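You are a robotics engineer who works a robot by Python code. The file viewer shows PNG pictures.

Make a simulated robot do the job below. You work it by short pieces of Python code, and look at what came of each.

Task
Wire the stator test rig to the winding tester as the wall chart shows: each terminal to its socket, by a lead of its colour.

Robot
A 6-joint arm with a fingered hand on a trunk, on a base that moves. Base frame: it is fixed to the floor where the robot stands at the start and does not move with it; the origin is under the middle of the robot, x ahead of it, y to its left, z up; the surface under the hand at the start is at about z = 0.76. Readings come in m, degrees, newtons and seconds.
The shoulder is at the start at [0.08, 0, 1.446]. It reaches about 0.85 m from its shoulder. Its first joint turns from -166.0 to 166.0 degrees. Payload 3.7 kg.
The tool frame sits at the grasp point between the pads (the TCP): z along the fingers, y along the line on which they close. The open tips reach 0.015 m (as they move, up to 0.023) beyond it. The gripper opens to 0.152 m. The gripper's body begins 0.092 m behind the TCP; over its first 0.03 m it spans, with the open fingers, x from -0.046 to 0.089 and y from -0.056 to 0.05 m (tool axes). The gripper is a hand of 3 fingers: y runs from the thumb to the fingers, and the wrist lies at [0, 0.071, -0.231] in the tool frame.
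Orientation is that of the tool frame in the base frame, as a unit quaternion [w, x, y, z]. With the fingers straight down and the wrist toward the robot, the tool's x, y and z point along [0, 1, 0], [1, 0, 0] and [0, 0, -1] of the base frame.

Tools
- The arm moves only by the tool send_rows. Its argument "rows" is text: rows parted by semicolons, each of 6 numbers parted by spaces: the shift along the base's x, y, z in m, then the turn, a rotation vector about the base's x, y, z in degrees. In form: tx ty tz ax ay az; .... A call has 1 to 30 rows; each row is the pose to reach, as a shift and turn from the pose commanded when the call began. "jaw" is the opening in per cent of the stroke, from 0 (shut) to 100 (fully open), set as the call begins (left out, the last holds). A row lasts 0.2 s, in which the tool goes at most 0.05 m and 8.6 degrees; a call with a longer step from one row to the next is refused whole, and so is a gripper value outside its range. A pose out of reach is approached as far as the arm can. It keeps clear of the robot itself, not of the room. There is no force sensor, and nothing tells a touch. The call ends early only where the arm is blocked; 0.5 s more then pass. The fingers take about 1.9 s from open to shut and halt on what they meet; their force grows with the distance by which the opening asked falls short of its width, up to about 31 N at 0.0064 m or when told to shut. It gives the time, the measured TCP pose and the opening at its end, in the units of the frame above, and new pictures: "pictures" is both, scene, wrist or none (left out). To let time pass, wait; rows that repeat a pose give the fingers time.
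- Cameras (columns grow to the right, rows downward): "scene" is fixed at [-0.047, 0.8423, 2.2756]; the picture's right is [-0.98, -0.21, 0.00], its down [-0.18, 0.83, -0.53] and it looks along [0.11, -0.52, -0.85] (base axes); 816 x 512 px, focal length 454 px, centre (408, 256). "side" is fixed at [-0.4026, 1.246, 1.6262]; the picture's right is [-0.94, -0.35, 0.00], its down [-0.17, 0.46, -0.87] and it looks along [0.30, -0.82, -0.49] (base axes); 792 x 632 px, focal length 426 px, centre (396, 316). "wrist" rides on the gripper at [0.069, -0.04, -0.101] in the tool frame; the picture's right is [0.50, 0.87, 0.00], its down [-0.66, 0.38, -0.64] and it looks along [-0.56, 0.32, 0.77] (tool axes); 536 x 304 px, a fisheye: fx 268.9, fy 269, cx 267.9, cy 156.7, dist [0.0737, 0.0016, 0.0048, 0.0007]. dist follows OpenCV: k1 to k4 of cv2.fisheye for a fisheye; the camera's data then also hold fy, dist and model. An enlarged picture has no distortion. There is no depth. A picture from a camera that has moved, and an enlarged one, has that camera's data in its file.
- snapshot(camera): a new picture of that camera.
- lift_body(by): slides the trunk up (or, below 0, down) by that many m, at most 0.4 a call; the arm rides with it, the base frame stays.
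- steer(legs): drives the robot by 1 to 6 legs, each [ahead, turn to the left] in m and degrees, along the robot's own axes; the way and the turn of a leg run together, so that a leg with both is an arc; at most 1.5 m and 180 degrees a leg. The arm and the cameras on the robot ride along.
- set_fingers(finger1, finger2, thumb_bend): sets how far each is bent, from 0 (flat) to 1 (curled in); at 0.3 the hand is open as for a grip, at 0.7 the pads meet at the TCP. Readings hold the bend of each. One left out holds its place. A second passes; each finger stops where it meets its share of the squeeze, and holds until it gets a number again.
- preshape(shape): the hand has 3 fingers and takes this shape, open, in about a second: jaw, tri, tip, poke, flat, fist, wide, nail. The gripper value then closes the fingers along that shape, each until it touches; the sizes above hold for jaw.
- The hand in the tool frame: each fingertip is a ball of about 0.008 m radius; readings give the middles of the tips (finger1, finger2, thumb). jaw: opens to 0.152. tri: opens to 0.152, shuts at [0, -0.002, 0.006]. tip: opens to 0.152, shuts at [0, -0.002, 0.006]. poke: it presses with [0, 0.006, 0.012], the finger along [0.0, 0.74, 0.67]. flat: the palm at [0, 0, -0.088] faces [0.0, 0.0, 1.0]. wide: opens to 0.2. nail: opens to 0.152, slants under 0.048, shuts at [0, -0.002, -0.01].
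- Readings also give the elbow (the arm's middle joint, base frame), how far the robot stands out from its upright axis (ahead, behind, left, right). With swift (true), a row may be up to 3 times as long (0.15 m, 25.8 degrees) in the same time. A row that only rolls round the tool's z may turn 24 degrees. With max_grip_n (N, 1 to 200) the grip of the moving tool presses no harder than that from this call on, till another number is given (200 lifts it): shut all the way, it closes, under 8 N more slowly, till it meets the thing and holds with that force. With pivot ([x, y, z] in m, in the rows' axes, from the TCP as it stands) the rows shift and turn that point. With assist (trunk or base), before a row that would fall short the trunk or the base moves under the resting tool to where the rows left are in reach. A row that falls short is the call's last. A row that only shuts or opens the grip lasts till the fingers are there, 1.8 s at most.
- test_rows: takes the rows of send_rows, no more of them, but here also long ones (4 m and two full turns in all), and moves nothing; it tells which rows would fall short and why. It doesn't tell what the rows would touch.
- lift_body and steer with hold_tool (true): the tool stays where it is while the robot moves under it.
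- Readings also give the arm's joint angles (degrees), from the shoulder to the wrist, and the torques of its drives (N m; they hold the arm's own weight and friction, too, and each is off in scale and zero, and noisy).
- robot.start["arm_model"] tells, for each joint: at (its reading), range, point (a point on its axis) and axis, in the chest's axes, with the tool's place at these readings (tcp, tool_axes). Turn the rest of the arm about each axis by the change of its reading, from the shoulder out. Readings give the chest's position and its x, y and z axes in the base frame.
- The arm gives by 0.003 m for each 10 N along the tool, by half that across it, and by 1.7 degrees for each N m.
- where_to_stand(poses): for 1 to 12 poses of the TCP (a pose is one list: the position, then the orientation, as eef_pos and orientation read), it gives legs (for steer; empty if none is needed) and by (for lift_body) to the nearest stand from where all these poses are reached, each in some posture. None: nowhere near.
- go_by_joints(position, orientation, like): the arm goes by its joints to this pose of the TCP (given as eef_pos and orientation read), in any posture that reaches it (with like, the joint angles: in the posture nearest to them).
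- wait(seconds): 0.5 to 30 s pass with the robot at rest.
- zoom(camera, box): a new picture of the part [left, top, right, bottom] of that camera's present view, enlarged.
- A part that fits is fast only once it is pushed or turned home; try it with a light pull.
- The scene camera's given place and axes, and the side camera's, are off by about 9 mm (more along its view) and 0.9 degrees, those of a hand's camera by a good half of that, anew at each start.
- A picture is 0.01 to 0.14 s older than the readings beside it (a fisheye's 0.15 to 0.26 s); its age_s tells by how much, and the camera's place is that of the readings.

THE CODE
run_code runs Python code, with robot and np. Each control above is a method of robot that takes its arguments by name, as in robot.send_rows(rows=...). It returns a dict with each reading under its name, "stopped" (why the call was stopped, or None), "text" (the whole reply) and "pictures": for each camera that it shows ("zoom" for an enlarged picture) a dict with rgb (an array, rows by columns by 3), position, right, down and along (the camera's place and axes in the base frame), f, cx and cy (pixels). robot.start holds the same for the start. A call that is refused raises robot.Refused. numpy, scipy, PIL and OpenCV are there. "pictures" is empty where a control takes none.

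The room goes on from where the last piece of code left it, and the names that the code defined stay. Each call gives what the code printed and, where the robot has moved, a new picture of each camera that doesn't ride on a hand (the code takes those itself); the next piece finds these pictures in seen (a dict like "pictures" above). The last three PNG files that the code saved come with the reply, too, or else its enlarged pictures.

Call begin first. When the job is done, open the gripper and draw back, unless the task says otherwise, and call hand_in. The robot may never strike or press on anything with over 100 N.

Request:
begin()

```text
The code runs in /workdir/runs/start0.
t: 0.0
eef_pos: [0.5374, 0.0365, 0.9236]
orientation: [0.0, 0.707, 0.707, 0.0]
gripper_width: 0.1518
shape: jaw
bend: [0.3, 0.3, 0.3]
fingertips: [[0.0724, 0.0415, 0.0061], [-0.073, 0.0424, 0.005], [-0.0001, -0.0844, 0.0062]]
joint angles: [-3.8, 50.2, 0.0, 25.1, 2.7, -115.2, 4.1]
joint torques: [0.88, 20.73, -0.18, 5.11, 0.24, -0.35, 0.07]
elbow: [0.3598, 0.0191, 1.2574]
trunk travel left (down, up): [-0.806, 0.034]
robot x, y, heading: [-0.0028, 0.0022, 0.1]
stands out: [0.66, 0.268, 0.304, 0.304]
chest position: [-0.0004, -0.0006, 1.4455]
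chest axes: [[1.0, 0.0, 0.0], [0.0, 1.0, 0.0], [0.0, 0.0, 1.0]]
at 0 s; pictures: scene, side
```

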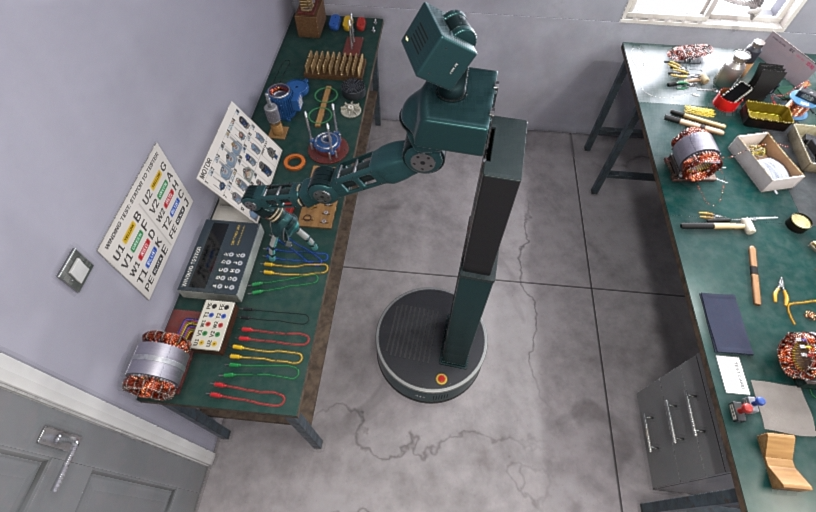

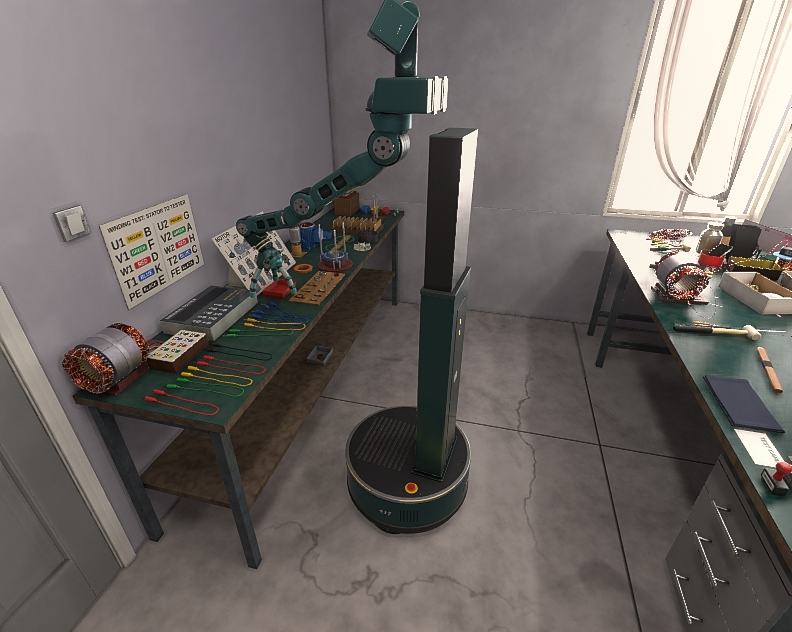

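```python
from PIL import Image
import cv2
def save(p,name,scale=1):
    im=Image.fromarray(p['rgb'] if isinstance(p,dict) else p)
    if scale!=1: im=im.resize((int(im.width*scale),int(im.height*scale)),Image.LANCZOS)
    im.save(name)
r=robot.zoom(camera='side',box=[90,185,220,315]); save(r['pictures']['zoom'],'a.png')
print(r['text'])
r=robot.zoom(camera='scene',box=[160,200,350,420]); save(r['pictures']['zoom'],'b.png')
r=robot.snapshot(camera='wrist'); save(r['pictures']['wrist'],'c.png',2)
print(r['text'])
print({k:v for k,v in r['pictures']['wrist'].items() if k!='rgb'})
print(robot.start['arm_model'])
print(robot.start.keys())
```

```text
4.86 times; it has an f, cx and cy of its own
taken
{'position': array([0.4977, 0.1053, 1.0231]), 'right': array([0.8661, 0.4999, 0.0011]), 'down': array([ 0.382 , -0.6632,  0.6437]), 'along': array([ 0.3224, -0.557 , -0.7653]), 'f': 268.9, 'cx': 267.9, 'cy': 156.7, 'fy': 269.0, 'dist': array([0.0737, 0.0016, 0.0048, 0.0007]), 'model': 'fisheye', 'age_s': 0.222}
{'at': [-3.84, 50.16, 0.0, 25.1, 2.73, -115.17, 4.11], 'range': [[-164.0, 164.0], [-66.0, 124.0], [0.0, 0.0], [2.0, 147.0], [-164.0, 164.0], [-115.0, 55.0], [-172.0, 172.0]], 'point': [[0.0799, 0.0, 0.0983], [0.0799, 0.0, 0.0001], [0.1584, 0.0053, -0.0655], [0.3638, 0.0191, -0.1917], [0.4357, 0.0239, -0.2469], [0.6074, 0.0354, -0.2922], [0.5624, 0.0354, -0.3458]], 'axis': [[0.0, 0.0, -1.0], [0.067, -0.9977, 0.0], [0.0, 0.0, 0.0], [0.067, -0.9977, 0.0], [0.9649, 0.0648, -0.2545], [0.0549, -0.9974, -0.0461], [-0.6427, 0.0, -0.7661]], 'slides': [False, False, False, False, False, False, False], 'tcp': [0.5367, 0.0354, -0.5228], 'tool_axes': [[0.0, 1.0, 0.0], [1.0, 0.0, 0.0001], [0.0001, 0.0, -1.0]]}
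dict_keys(['stopped', 'text', 't', 'eef_pos', 'orientation', 'gripper_width', 'shape', 'bend', 'fingertips', 'joint angles', 'joint torques', 'elbow', 'trunk travel left (down, up)', 'robot x, y, heading', 'stands out', 'chest position', 'chest axes', 'pictures', 'arm_model'])
at 0 s; pictures: a.png, b.png, c.png
```

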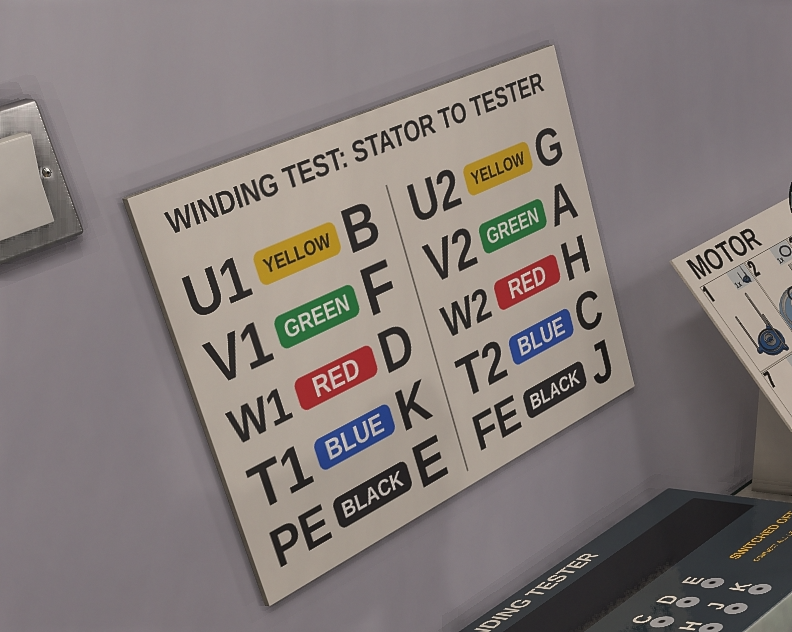

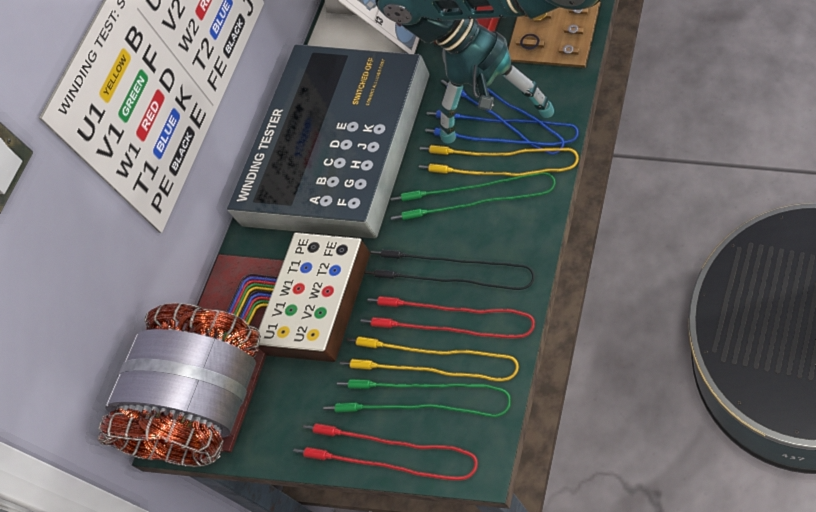

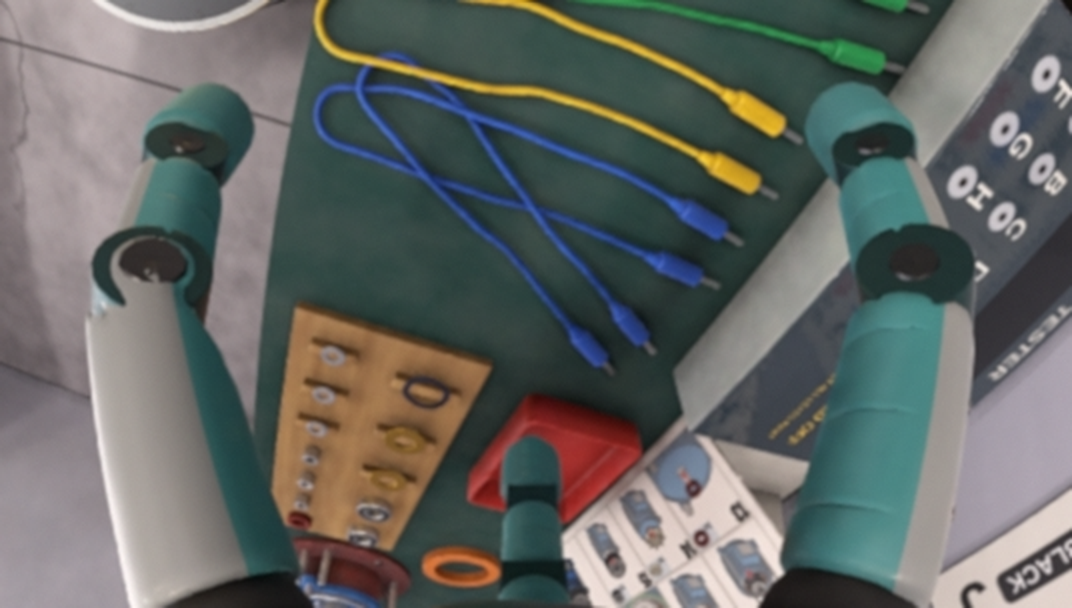

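```python
r=robot.zoom(camera='scene',box=[175,270,311,355]); save(r['pictures']['zoom'],'a.png')
r=robot.zoom(camera='scene',box=[195,205,345,300]); save(r['pictures']['zoom'],'b.png')
r=robot.zoom(camera='side',box=[135,275,315,420]); save(r['pictures']['zoom'],'c.png')
```

```text
at 0 s; pictures: a.png, b.png, c.png
```

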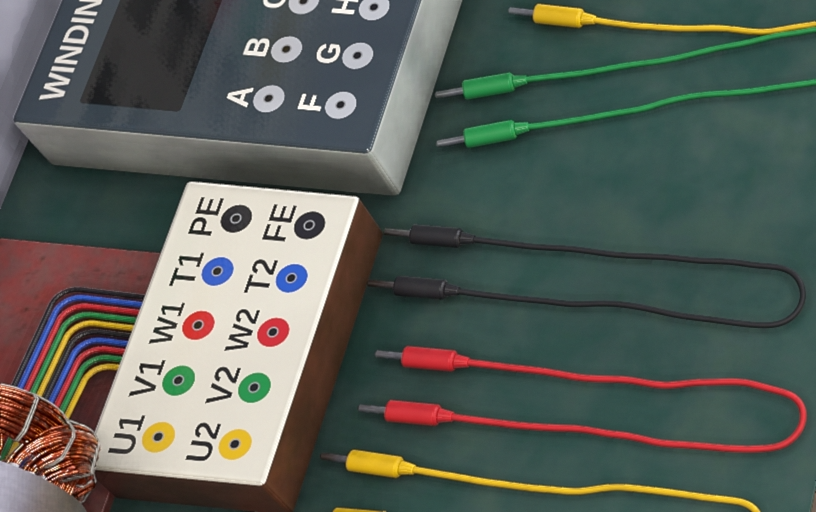

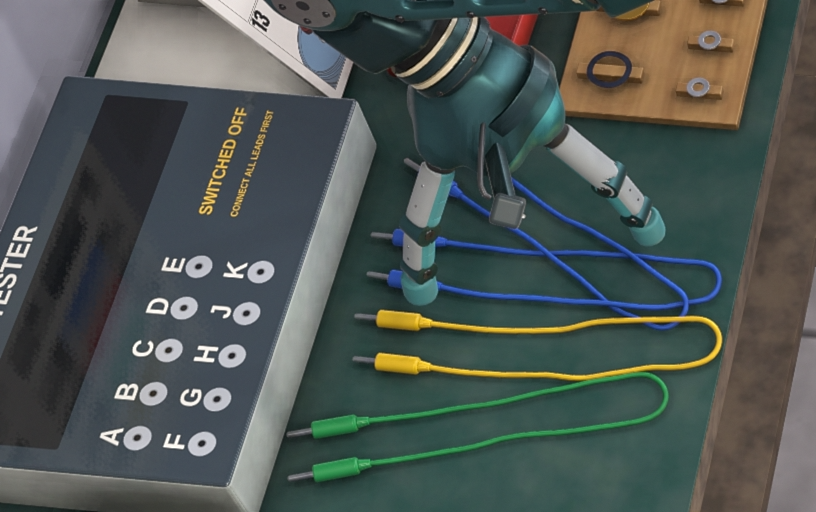

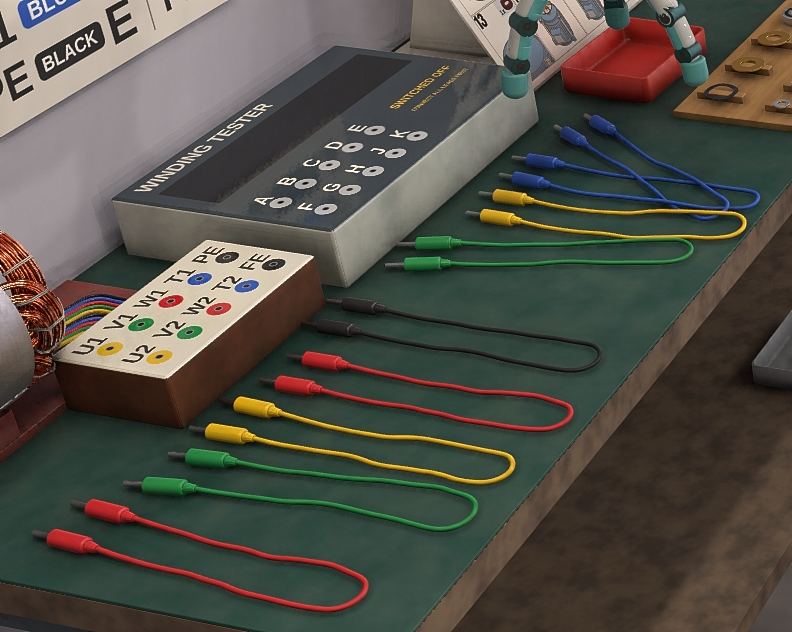

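```python
r=robot.zoom(camera='side',box=[270,300,400,404]); save(r['pictures']['zoom'],'a.png')
r=robot.zoom(camera='scene',box=[220,0,420,230]); save(r['pictures']['zoom'],'b.png')
r=robot.zoom(camera='scene',box=[600,20,816,260]); save(r['pictures']['zoom'],'c.png')
```

```text
at 0 s; pictures: a.png, b.png, c.png
```

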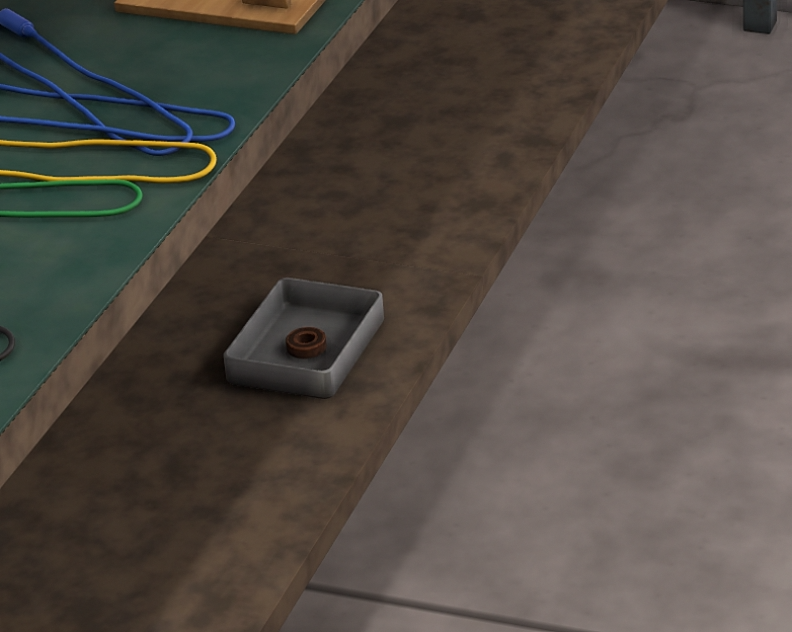

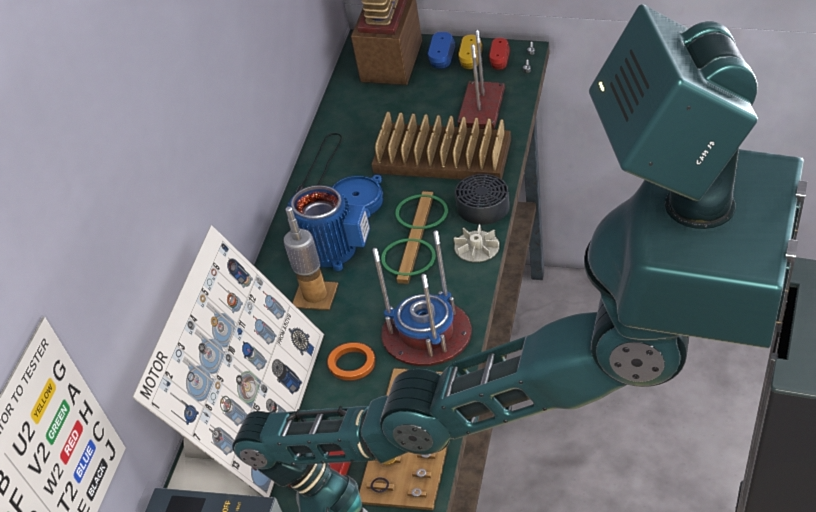

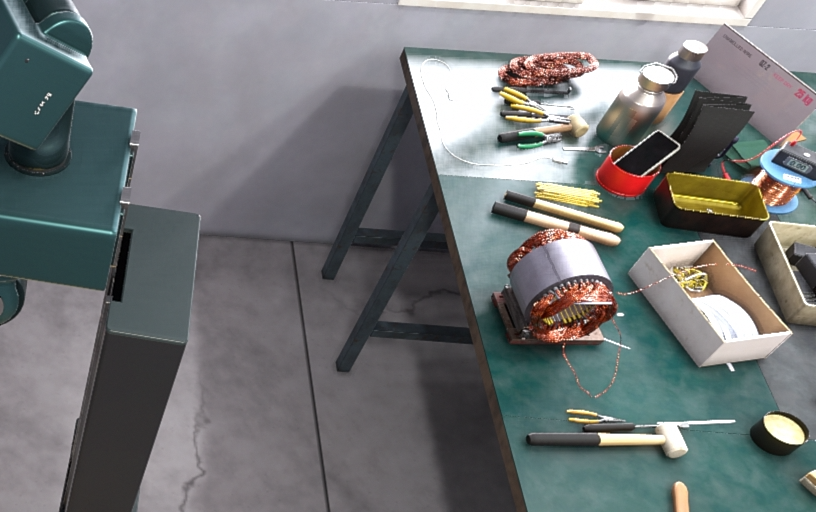

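```python
r=robot.zoom(camera='scene',box=[620,230,816,512]); save(r['pictures']['zoom'],'a.png')
r=robot.zoom(camera='side',box=[60,320,330,580]); save(r['pictures']['zoom'],'b.png')
r=robot.zoom(camera='side',box=[240,170,420,320]); save(r['pictures']['zoom'],'c.png')
```

```text
at 0 s; pictures: a.png, b.png, c.png
```

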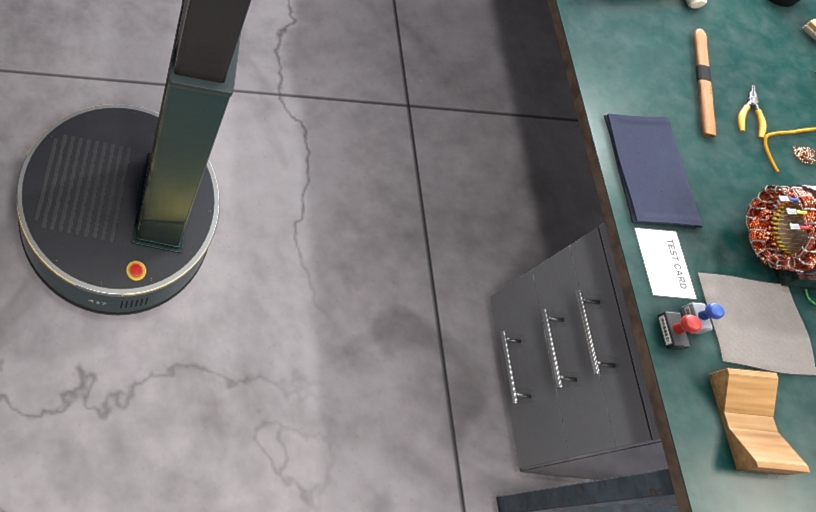

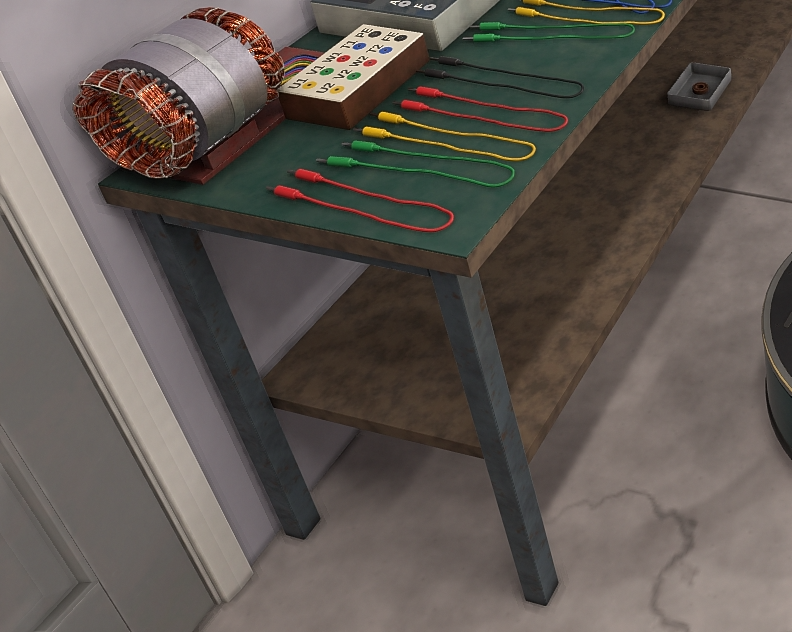

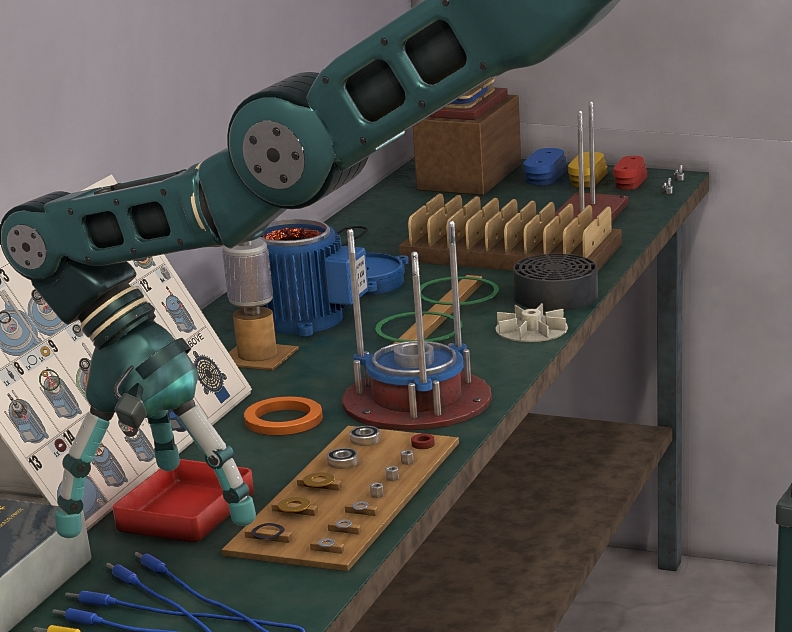

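```python
r=robot.zoom(camera='scene',box=[225,45,361,130]); save(r['pictures']['zoom'],'a.png')
r=robot.zoom(camera='side',box=[265,180,395,284]); save(r['pictures']['zoom'],'b.png')
S=robot.start['pictures']
print({c:{k:v for k,v in S[c].items() if k!='rgb'} for c in S})
def ray(p,u,v):
    if p.get('model')=='fisheye':
        K=np.array([[p['f'],0,p['cx']],[0,p['fy'],p['cy']],[0,0,1.]])
        x,y=cv2.fisheye.undistortPoints(np.array([[[u,v]]],float),K,np.array(p['dist'],float))[0,0]
    else:
        x=(u-p['cx'])/p['f']; y=(v-p['cy'])/p.get('fy',p['f'])
    d=np.array(p['along'])+x*np.array(p['right'])+y*np.array(p['down'])
    return np.array(p['position'],float),d/np.linalg.norm(d)
def hit(p,u,v,z):
    o,d=ray(p,u,v); return o+d*(z-o[2])/d[2]
def tri(rays):
    A=np.zeros((3,3));b=np.zeros(3)
    for o,d in rays:
        M=np.eye(3)-np.outer(d,d);A+=M;b+=M@o
    x=np.linalg.solve(A,b)
    return x,[float(np.linalg.norm(np.cross(x-o,d))) for o,d in rays]
def proj(p,X):
    X=np.array(X,float)-np.array(p['position'])
    c=np.array([X@p['right'],X@p['down'],X@p['along']])
    if p.get('model')=='fisheye':
        r=np.hypot(c[0],c[1]);th=np.arctan2(r,c[2]);k=p['dist']
        td=th*(1+k[0]*th**2+k[1]*th**4+k[2]*th**6+k[3]*th**8)
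        return np.array([p['cx']+p['f']*td*c[0]/r,p['cy']+p['fy']*td*c[1]/r])
    return np.array([p['cx']+p['f']*c[0]/c[2],p['cy']+p.get('fy',p['f'])*c[1]/c[2]])
np.set_printoptions(precision=4,suppress=True,linewidth=150)
for n,(u,v) in dict(loop=(289,61),loop2=(275,85),corner_fl=(297,417),corner_fr=(382,19),corner_br=(293,15),red=(215,396),blue=(275,236),A=(220,290),U1=(201,343)).items():
    print(n,hit(S['scene'],u,v,0.76))
```

```text
{'scene': {'position': array([-0.047 ,  0.8423,  2.2756]), 'right': array([-0.9783, -0.2073,  0.    ]), 'down': array([-0.1753,  0.827 , -0.5342]), 'along': array([ 0.1108, -0.5226, -0.8454]), 'f': 454.2, 'cx': 408.0, 'cy': 256.0, 'age_s': 0.118}, 'wrist': {'position': array([0.4977, 0.1053, 1.0231]), 'right': array([0.8661, 0.4999, 0.0011]), 'down': array([ 0.382 , -0.6632,  0.6437]), 'along': array([ 0.3224, -0.557 , -0.7653]), 'f': 268.9, 'cx': 267.9, 'cy': 156.7, 'fy': 269.0, 'dist': array([0.0737, 0.0016, 0.0048, 0.0007]), 'model': 'fisheye', 'age_s': 0.222}, 'side': {'position': array([-0.4026,  1.246 ,  1.6262]), 'right': array([-0.9386, -0.3451,  0.    ]), 'down': array([-0.1692,  0.4602, -0.8715]), 'along': array([ 0.3008, -0.818 , -0.4904]), 'f': 426.0, 'cx': 396.0, 'cy': 316.0, 'age_s': 0.118}}
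loop [ 1.0413 -1.1833  0.76  ]
loop2 [ 1.0428 -0.9767  0.76  ]
corner_fl [0.3745 0.5804 0.76  ]
corner_fr [ 0.6438 -1.6779  0.76  ]
corner_br [ 1.1707 -1.6091  0.76  ]
red [0.6619 0.5728 0.76  ]
blue [ 0.6998 -0.0766  0.76  ]
A [0.8134 0.2006 0.76  ]
U1 [0.7895 0.411  0.76  ]
at 0 s; pictures: a.png, b.png
```

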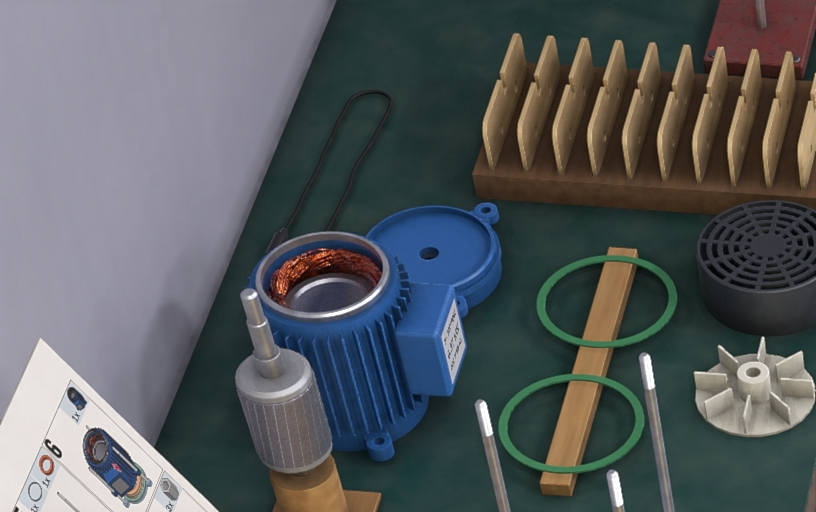

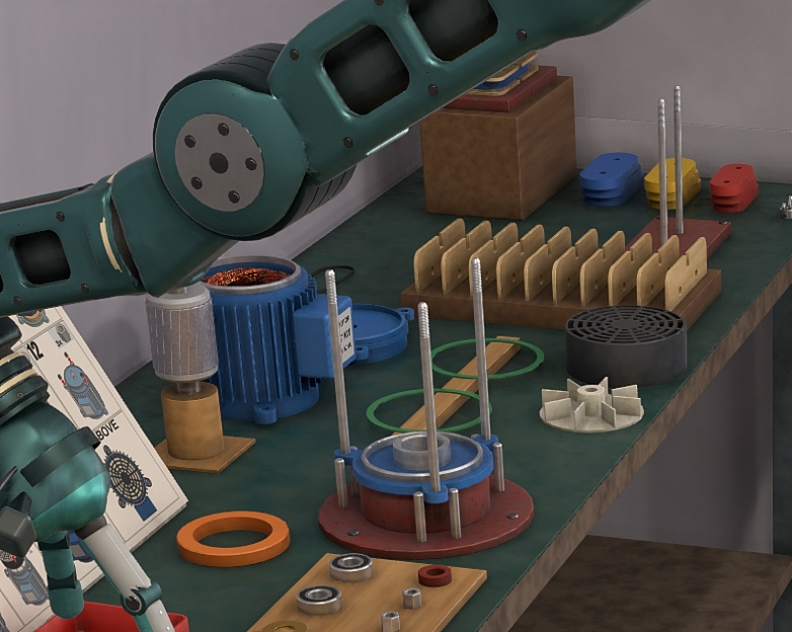

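```python
import time
from scipy.spatial.transform import Rotation as Rot
def q2R(q): return Rot.from_quat([q[1],q[2],q[3],q[0]]).as_matrix()
def R2q(R):
    q=Rot.from_matrix(R).as_quat(); return [float(q[3]),float(q[0]),float(q[1]),float(q[2])]
t0=time.time()
r=robot.send_rows(rows='0 0 0.03 0 0 0;0 0 0.06 0 0 0'); print(r['text'],time.time()-t0)
r=robot.preshape(shape='tip'); print(r['bend'],r['fingertips'])
for j in [50,30,20,15,10,0]:
    r=robot.send_rows(rows='0 0 0 0 0 0',jaw=j); print(j,r['t'],r['gripper_width'],r['bend'],r['fingertips'])
print(time.time()-t0)
u=proj(S['side'],np.array(r['eef_pos'])+[0,0,0.08]); 
z=robot.zoom(camera='side',box=[u[0]-66,u[1]-53,u[0]+66,u[1]+53]); save(z['pictures']['zoom'],'a.png')
z=robot.snapshot(camera='wrist'); save(z['pictures']['wrist'],'c.png',2)
```

```text
t: 0.5
eef_pos: [0.5375, 0.0373, 0.9264]
orientation: [0.0, 0.707, 0.707, 0.0]
gripper_width: 0.1518
shape: jaw
bend: [0.3, 0.3, 0.3]
fingertips: [[0.0724, 0.0415, 0.0061], [-0.073, 0.0424, 0.005], [-0.0001, -0.0844, 0.0062]]
joint angles: [-3.9, 50.1, 0.0, 26.1, 2.8, -116.0, 4.2]
joint torques: [0.59, 20.17, -0.07, 5.34, 0.27, -0.39, 0.07]
elbow: [0.3659, 0.0178, 1.2537]
out of reach, approached as far as the arm can: row 1 (row 1: joint 5 at its end (1 is at the shoulder); short by 0.027 m and 0.0 degrees)
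joints allow a turn about the tool's z of: [20.0, -170.0]
trunk travel left (down, up): [-0.806, 0.034]
robot x, y, heading: [-0.0028, 0.0022, 0.1]
stands out: [0.661, 0.268, 0.304, 0.304]
chest position: [-0.0004, -0.0006, 1.4455]
chest axes: [[1.0, 0.0, -0.0001], [0.0, 1.0, 0.0], [0.0001, 0.0, 1.0]] 0.3714632987976074
[0.3, 0.3, 0.3] [[0.0724, 0.0415, 0.0061], [-0.073, 0.0424, 0.005], [-0.0001, -0.0844, 0.0062]]
50 3.5 0.0716 [0.52, 0.52, 0.5] [[0.0369, 0.0212, 0.0064], [-0.0376, 0.0208, 0.0058], [0.0004, -0.0455, 0.0057]]
30 4.8 0.0456 [0.59, 0.59, 0.58] [[0.026, 0.0152, 0.0063], [-0.0251, 0.0152, 0.0064], [0.0001, -0.0305, 0.0058]]
20 6.0 0.027 [0.65, 0.65, 0.63] [[0.0178, 0.0095, 0.0057], [-0.016, 0.0102, 0.005], [-0.0004, -0.0209, 0.006]]
15 7.0 0.0217 [0.67, 0.67, 0.64] [[0.0143, 0.008, 0.0057], [-0.0137, 0.008, 0.0059], [0.0, -0.0168, 0.0052]]
10 7.8 0.0139 [0.71, 0.71, 0.66] [[0.008, 0.0053, 0.003], [-0.0076, 0.005, 0.0028], [-0.0001, -0.0122, 0.004]]
0 8.9 0.0002 [0.7, 0.7, 0.7] [[0.0071, 0.0034, 0.0062], [-0.0059, 0.0031, 0.0057], [-0.0003, -0.0062, 0.0057]]
5.290322303771973
at 9 s; pictures: scene, side, a.png, c.png
```

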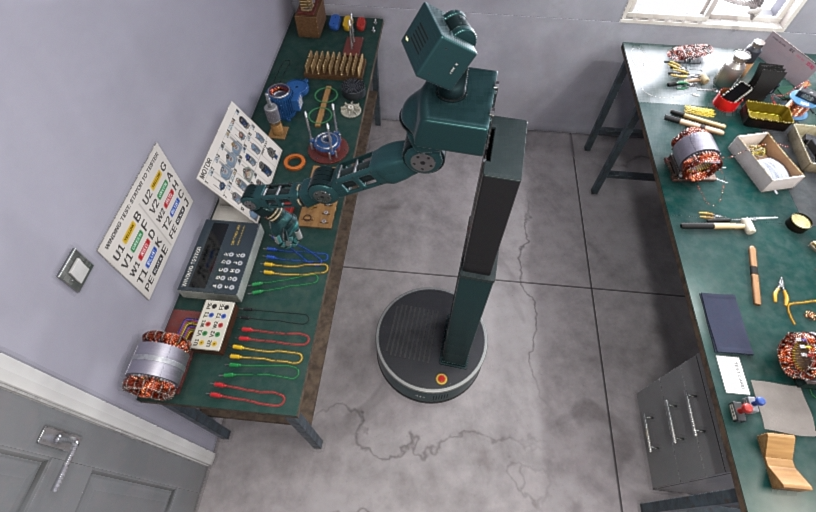

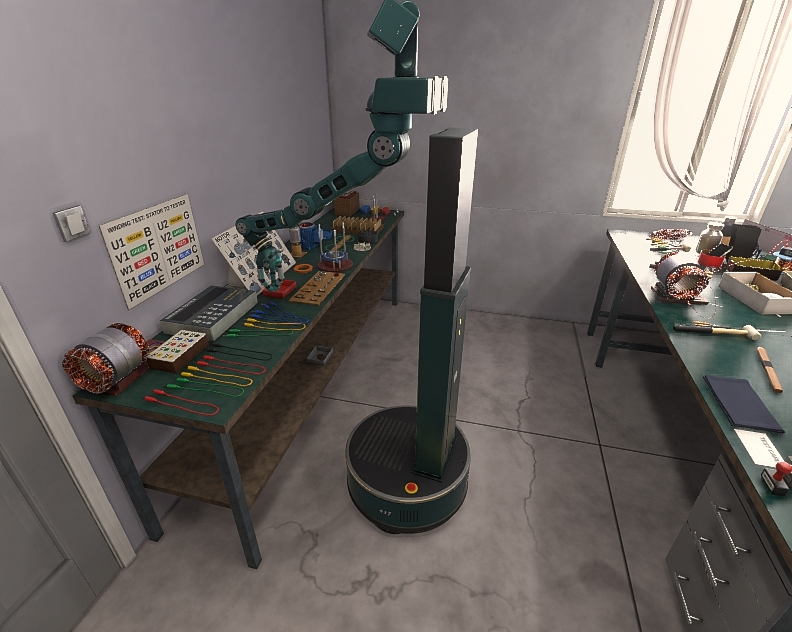

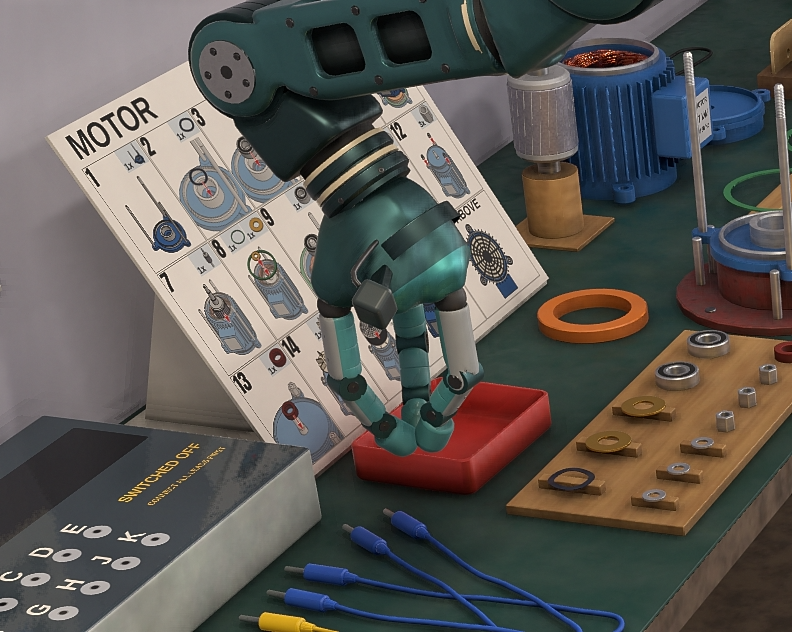

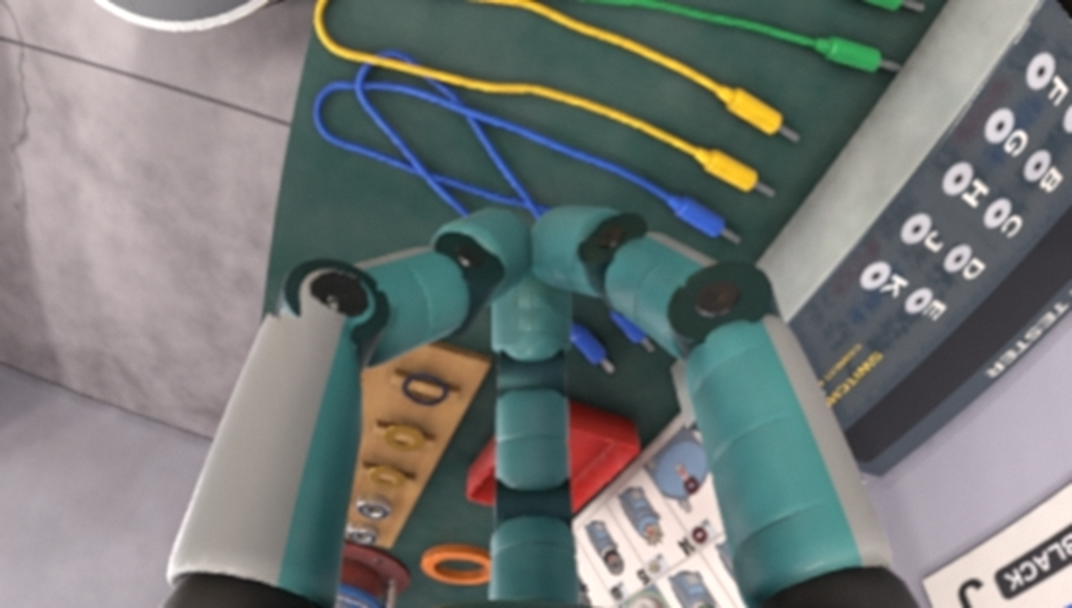

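```python
AM=robot.start['arm_model']
JI=[0,1,3,4,5,6]
AX=np.array(AM['axis'],float);PT=np.array(AM['point'],float);AT=np.array(AM['at'],float);RG=np.array(AM['range'],float)
TCP0=np.array(AM['tcp']);R0=np.array(AM['tool_axes'],float).T
def rod(a,t):
    a=a/np.linalg.norm(a);K=np.array([[0,-a[2],a[1]],[a[2],0,-a[0]],[-a[1],a[0],0]])
    return np.eye(3)+np.sin(t)*K+(1-np.cos(t))*K@K
def Rz(d): return rod(np.array([0,0,1.]),np.radians(d))
def Rx(d): return rod(np.array([1.,0,0]),np.radians(d))
def Ry(d): return rod(np.array([0,1.,0]),np.radians(d))
def fk(q,full=False):
    R=np.eye(3);t=np.zeros(3);ps=[];axs=[]
    for i in JI:
        a=R@AX[i];p=R@PT[i]+t;ps.append(p);axs.append(a/np.linalg.norm(a))
        Ri=rod(a,np.radians(q[i]-AT[i]));R=Ri@R;t=Ri@(t-p)+p
    if full: return R@TCP0+t,R@R0,np.array(ps),np.array(axs)
    return R@TCP0+t,R@R0
def ik1(p,R,q0,it=60):
    q=np.array(q0,float)
    for k in range(it):
        pc,Rc,ps,axs=fk(q,True)
        e=np.r_[p-pc,0.3*Rot.from_matrix(R@Rc.T).as_rotvec()]
        if np.linalg.norm(e)<2e-5: return q,True
        J=np.r_[np.cross(axs,pc-ps).T,0.3*axs.T]
        dq=np.linalg.solve(J.T@J+1e-5*np.eye(6),J.T@e)
        m=np.abs(dq).max()
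        if m>0.4: dq*=0.4/m
        q[JI]+=np.degrees(dq)
    return q,False
def margin(q): return min(min(q[i]-RG[i,0],RG[i,1]-q[i]) for i in JI)
p,R,ps,axs=fk([0,0,0,0,0,0,0],True);print(p,R,ps,axs,sep='\n')
print(fk(r['joint angles'])[0]+r['chest position'],r['eef_pos'])
zs=robot.zoom(camera='scene',box=[170,240,330,340])['pictures']['zoom'];save(zs,'a.png')
zd=robot.zoom(camera='side',box=[130,275,262,380])['pictures']['zoom'];save(zd,'b.png')
```

```text
[ 0.1739 -0.     -0.825 ]
[[ 0.      0.766   0.6428]
 [ 1.     -0.      0.    ]
 [ 0.      0.6428 -0.766 ]]
[[ 0.0799  0.      0.0983]
 [ 0.0799  0.      0.0001]
 [ 0.1149  0.     -0.3413]
 [ 0.0799  0.     -0.425 ]
 [ 0.0798 -0.     -0.6029]
 [ 0.0798 -0.     -0.6729]]
[[ 0.      0.     -1.    ]
 [ 0.     -1.      0.    ]
 [ 0.     -1.      0.    ]
 [-0.0001  0.     -1.    ]
 [ 0.     -1.     -0.0001]
 [ 0.0001  0.     -1.    ]]
[0.5375 0.0355 0.926 ] [0.5373, 0.0373, 0.9262]
at 9 s; pictures: a.png, b.png
```

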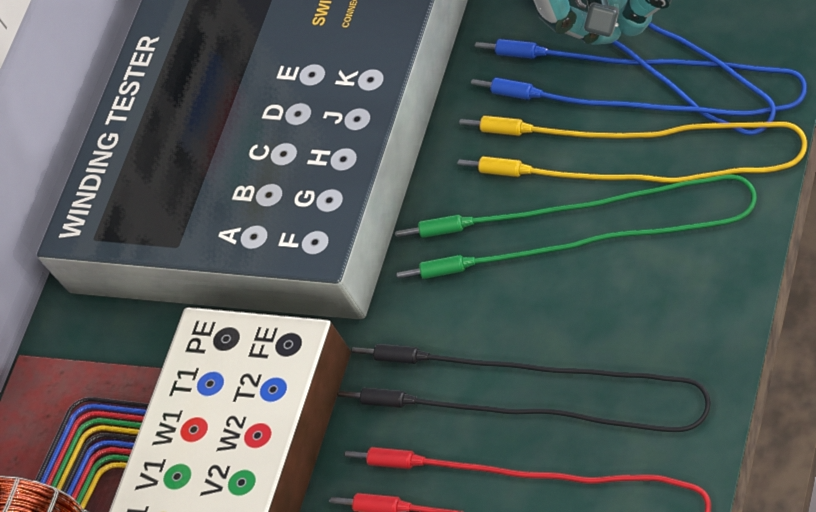

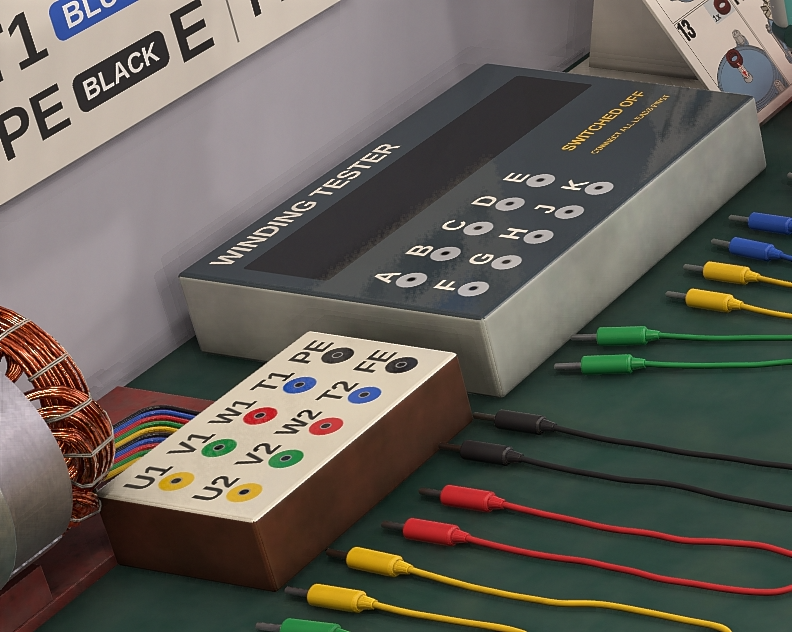

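```python
pa=dict(A=(253,237),E=(312,75),F=(315,242),K=(370,80),PE=(226,339),FE=(289,344),V1=(177,476),V2=(241,482),tcorner=(341,283),tbot=(362,318),tback=(38,256),rcorner=(331,321),gpin=(397,274),gbody=(441,267))
pb=dict(A=(411,280),E=(540,181),F=(474,289),K=(599,188),PE=(338,356),FE=(401,365),V1=(218,448),V2=(286,458),tcorner=(484,320),tbot=(501,397),tback=(178,276),rcorner=(456,353),gpin=(555,368),gbody=(607,365))
for k in pa: print(k,*tri([ray(zs,*pa[k]),ray(zd,*pb[k])]))
def ikall(p,R):
    # analytic seeds + refinement, chest frame
    w=p+R@np.array([0,0.0707,-0.2306]); out=[]
    d=w-np.array([0.0799,0,0]); rr=np.hypot(d[0],d[1]); D=np.hypot(rr,d[2])
    L1=np.hypot(0.035,0.3414);L2=np.hypot(0.035,0.2616)
    if D>L1+L2-1e-4: return out
    q1=-np.degrees(np.arctan2(d[1],d[0]))
    a=np.degrees(np.arctan2(rr,-d[2])); 
    A=np.degrees(np.arccos(np.clip((L1**2+D*D-L2**2)/(2*L1*D),-1,1)));E=180-np.degrees(np.arccos(np.clip((L1**2+L2**2-D*D)/(2*L1*L2),-1,1)))
    o1=np.degrees(np.arctan2(0.035,0.3414));o2=np.degrees(np.arctan2(0.035,0.2616))
    q2=a-A-o1;q4=E+o1+o2
    Rw=(Rz(-q1)@Ry(-(q2+q4))).T@R@RZ0.T  # = Rz(-q5) Ry(-q6) Rz(-q7)
    for s in (1,-1):
        b=s*np.arccos(np.clip(Rw[2,2],-1,1))
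        al=np.arctan2(s*Rw[1,2],s*Rw[0,2]);ga=np.arctan2(s*Rw[2,1],-s*Rw[2,0])
        out.append(np.array([q1,q2,0,q4,-np.degrees(al),-np.degrees(b),-np.degrees(ga)]))
    return out
RZ0=fk([0]*7)[1]
print(ikall(*fk(AT)))
Rdn=np.array([[0,-1,0],[-1,0,0],[0,0,-1.]]).T
print(R2q(Rdn))
for yaw in [0,30,60,90,-30,-60,-90]:
    print(yaw,[ (q.round(0),round(margin(q))) for q in ikall(np.array([0.58,0.2,0.95-1.4455]),Rz(yaw)@Rdn)])
```

```text
A [0.7788 0.2076 0.8234] [0.0086908476851322, 0.00869084768513197]
E [0.7942 0.071  0.8228] [0.008623053397109321, 0.008623053397109578]
F [0.7344 0.2022 0.8228] [0.008467732421327317, 0.008467732421327626]
K [0.7498 0.0663 0.8232] [0.008824842456451185, 0.008824842456451262]
PE [0.769  0.2824 0.8131] [0.008600790192544243, 0.008600790192544422]
FE [0.7247 0.2775 0.8134] [0.00789570483743612, 0.007895704837436006]
V1 [0.7576 0.3848 0.8137] [0.008015649337788564, 0.00801564933778873]
V2 [0.7132 0.3799 0.814 ] [0.008217110425540347, 0.008217110425540615]
tcorner [0.704  0.2285 0.8215] [0.008288662801946461, 0.008288662801946439]
tbot [0.7069 0.2279 0.7645] [0.008680855625620402, 0.0086808556256202]
tback [0.9219 0.2527 0.8224] [0.008823164049599102, 0.008823164049599153]
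rcorner [0.7035 0.2549 0.8133] [0.007725456640218427, 0.007725456640218625]
gpin [0.6959 0.1901 0.7661] [0.008010268458802339, 0.008010268458802258]
gbody [0.6652 0.1786 0.7681] [0.008470359085167557, 0.008470359085167797]
[array([  -3.8395,   50.1541,    0.    ,   25.1261,    2.7235, -115.1905,    4.1026]), array([  -3.8395,   50.1541,    0.    ,   25.1261, -177.2765,  115.1905, -175.8974])]
[0.0, 0.7071067811865475, -0.7071067811865475, 0.0]
0 [(array([ -25.,   32.,    0.,   67.,  -18.,  -63., -152.]), 20), (array([-25.,  32.,   0.,  67., 162.,  63.,  28.]), -8)]
30 [(array([-21.,  31.,   0.,  69.,   7., -60., 169.]), 3), (array([ -21.,   31.,    0.,   69., -173.,   60.,  -11.]), -9)]
60 [(array([-17.,  34.,   0.,  63.,  28., -68., 133.]), 39), (array([ -17.,   34.,    0.,   63., -152.,   68.,  -47.]), -13)]
90 [(array([-14.,  42.,   0.,  48.,  39., -81., 101.]), 34), (array([ -14.,   42.,    0.,   48., -141.,   81.,  -79.]), -26)]
-30 [(array([ -28.,   37.,    0.,   57.,  -35.,  -74., -118.]), 41), (array([-28.,  37.,   0.,  57., 145.,  74.,  62.]), -19)]
-60 [(array([-29.,  48.,   0.,  36., -40., -85., -87.]), 30), (array([-29.,  48.,   0.,  36., 140.,  85.,  93.]), -30)]
-90 []
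at 9 s; pictures: none, as the robot has not moved
```

```python
last=r
def upd(x):
    global last
    last=x
    t=x['text']
    if x.get('stopped') or 'short' in t or 'out of reach' in t or 'blocked' in t or 'bump' in t:
        print('!!',x.get('stopped'),[l for l in t.split('\n') if any(w in l for w in ('short','reach','block','bump'))])
    return x
def fingers(**k): return upd(robot.set_fingers(**k))
def zoomat(cam,X,w=None):
    p=S[cam];u=proj(p,X);W,H=(816,512) if cam=='scene' else (792,632)
    w=w or W/6;h=w*H/W
    l=int(round(u[0]-w/2));t=int(round(u[1]-h/2))
    return robot.zoom(camera=cam,box=[l,t,l+int(round(w)),t+int(round(h))])['pictures']['zoom']
ims=[]
fingers(finger1=0.6,finger2=0.6,thumb_bend=0.6)
for tb in [0.7,0.8,0.9,1.0]:
    x=fingers(thumb_bend=tb);print(tb,x['bend'],x['fingertips'])
    z=zoomat('side',np.array(x['eef_pos'])+[0,0,0.06]);ims.append(z['rgb'][150:500,270:520])
for fb in [0.62,0.64,0.66,0.68,0.7,0.75]:
    x=fingers(finger1=fb,finger2=fb);print(fb,x['bend'],x['fingertips'])
save(np.hstack(ims),'a.png',1.4)
z=robot.snapshot(camera='wrist'); save(z['pictures']['wrist'],'c.png',2)
```

```text
0.7 [0.6, 0.6, 0.69] [[0.0235, 0.0143, 0.006], [-0.0242, 0.0135, 0.0061], [0.0, -0.0091, 0.0069]]
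0.8 [0.6, 0.6, 0.85] [[0.0235, 0.0143, 0.006], [-0.0242, 0.0135, 0.0061], [0.0001, 0.0108, -0.0104]]
0.9 [0.6, 0.6, 0.91] [[0.0235, 0.0143, 0.006], [-0.0242, 0.0135, 0.0061], [0.0, 0.0233, -0.0243]]
1.0 [0.6, 0.6, 1.0] [[0.0235, 0.0143, 0.006], [-0.0242, 0.0135, 0.0061], [0.0001, 0.03, -0.0393]]
0.62 [0.62, 0.62, 1.0] [[0.0211, 0.0123, 0.0061], [-0.0213, 0.0126, 0.0062], [0.0001, 0.03, -0.0393]]
0.64 [0.64, 0.64, 1.0] [[0.0165, 0.01, 0.0066], [-0.0174, 0.0102, 0.0067], [0.0001, 0.03, -0.0393]]
0.66 [0.66, 0.66, 1.0] [[0.0141, 0.0076, 0.0058], [-0.0145, 0.0077, 0.0066], [0.0001, 0.03, -0.0393]]
0.68 [0.68, 0.68, 1.0] [[0.01, 0.0058, 0.0061], [-0.0097, 0.006, 0.0064], [0.0002, 0.0298, -0.0421]]
0.7 [0.7, 0.7, 1.0] [[0.0071, 0.0041, 0.0062], [-0.0074, 0.0043, 0.0068], [0.0002, 0.0282, -0.0408]]
0.75 [0.71, 0.71, 1.0] [[0.0072, 0.0027, 0.0031], [-0.006, 0.0031, 0.0031], [-0.0008, 0.0289, -0.0405]]
at 21 s; pictures: scene, side, a.png, c.png
```

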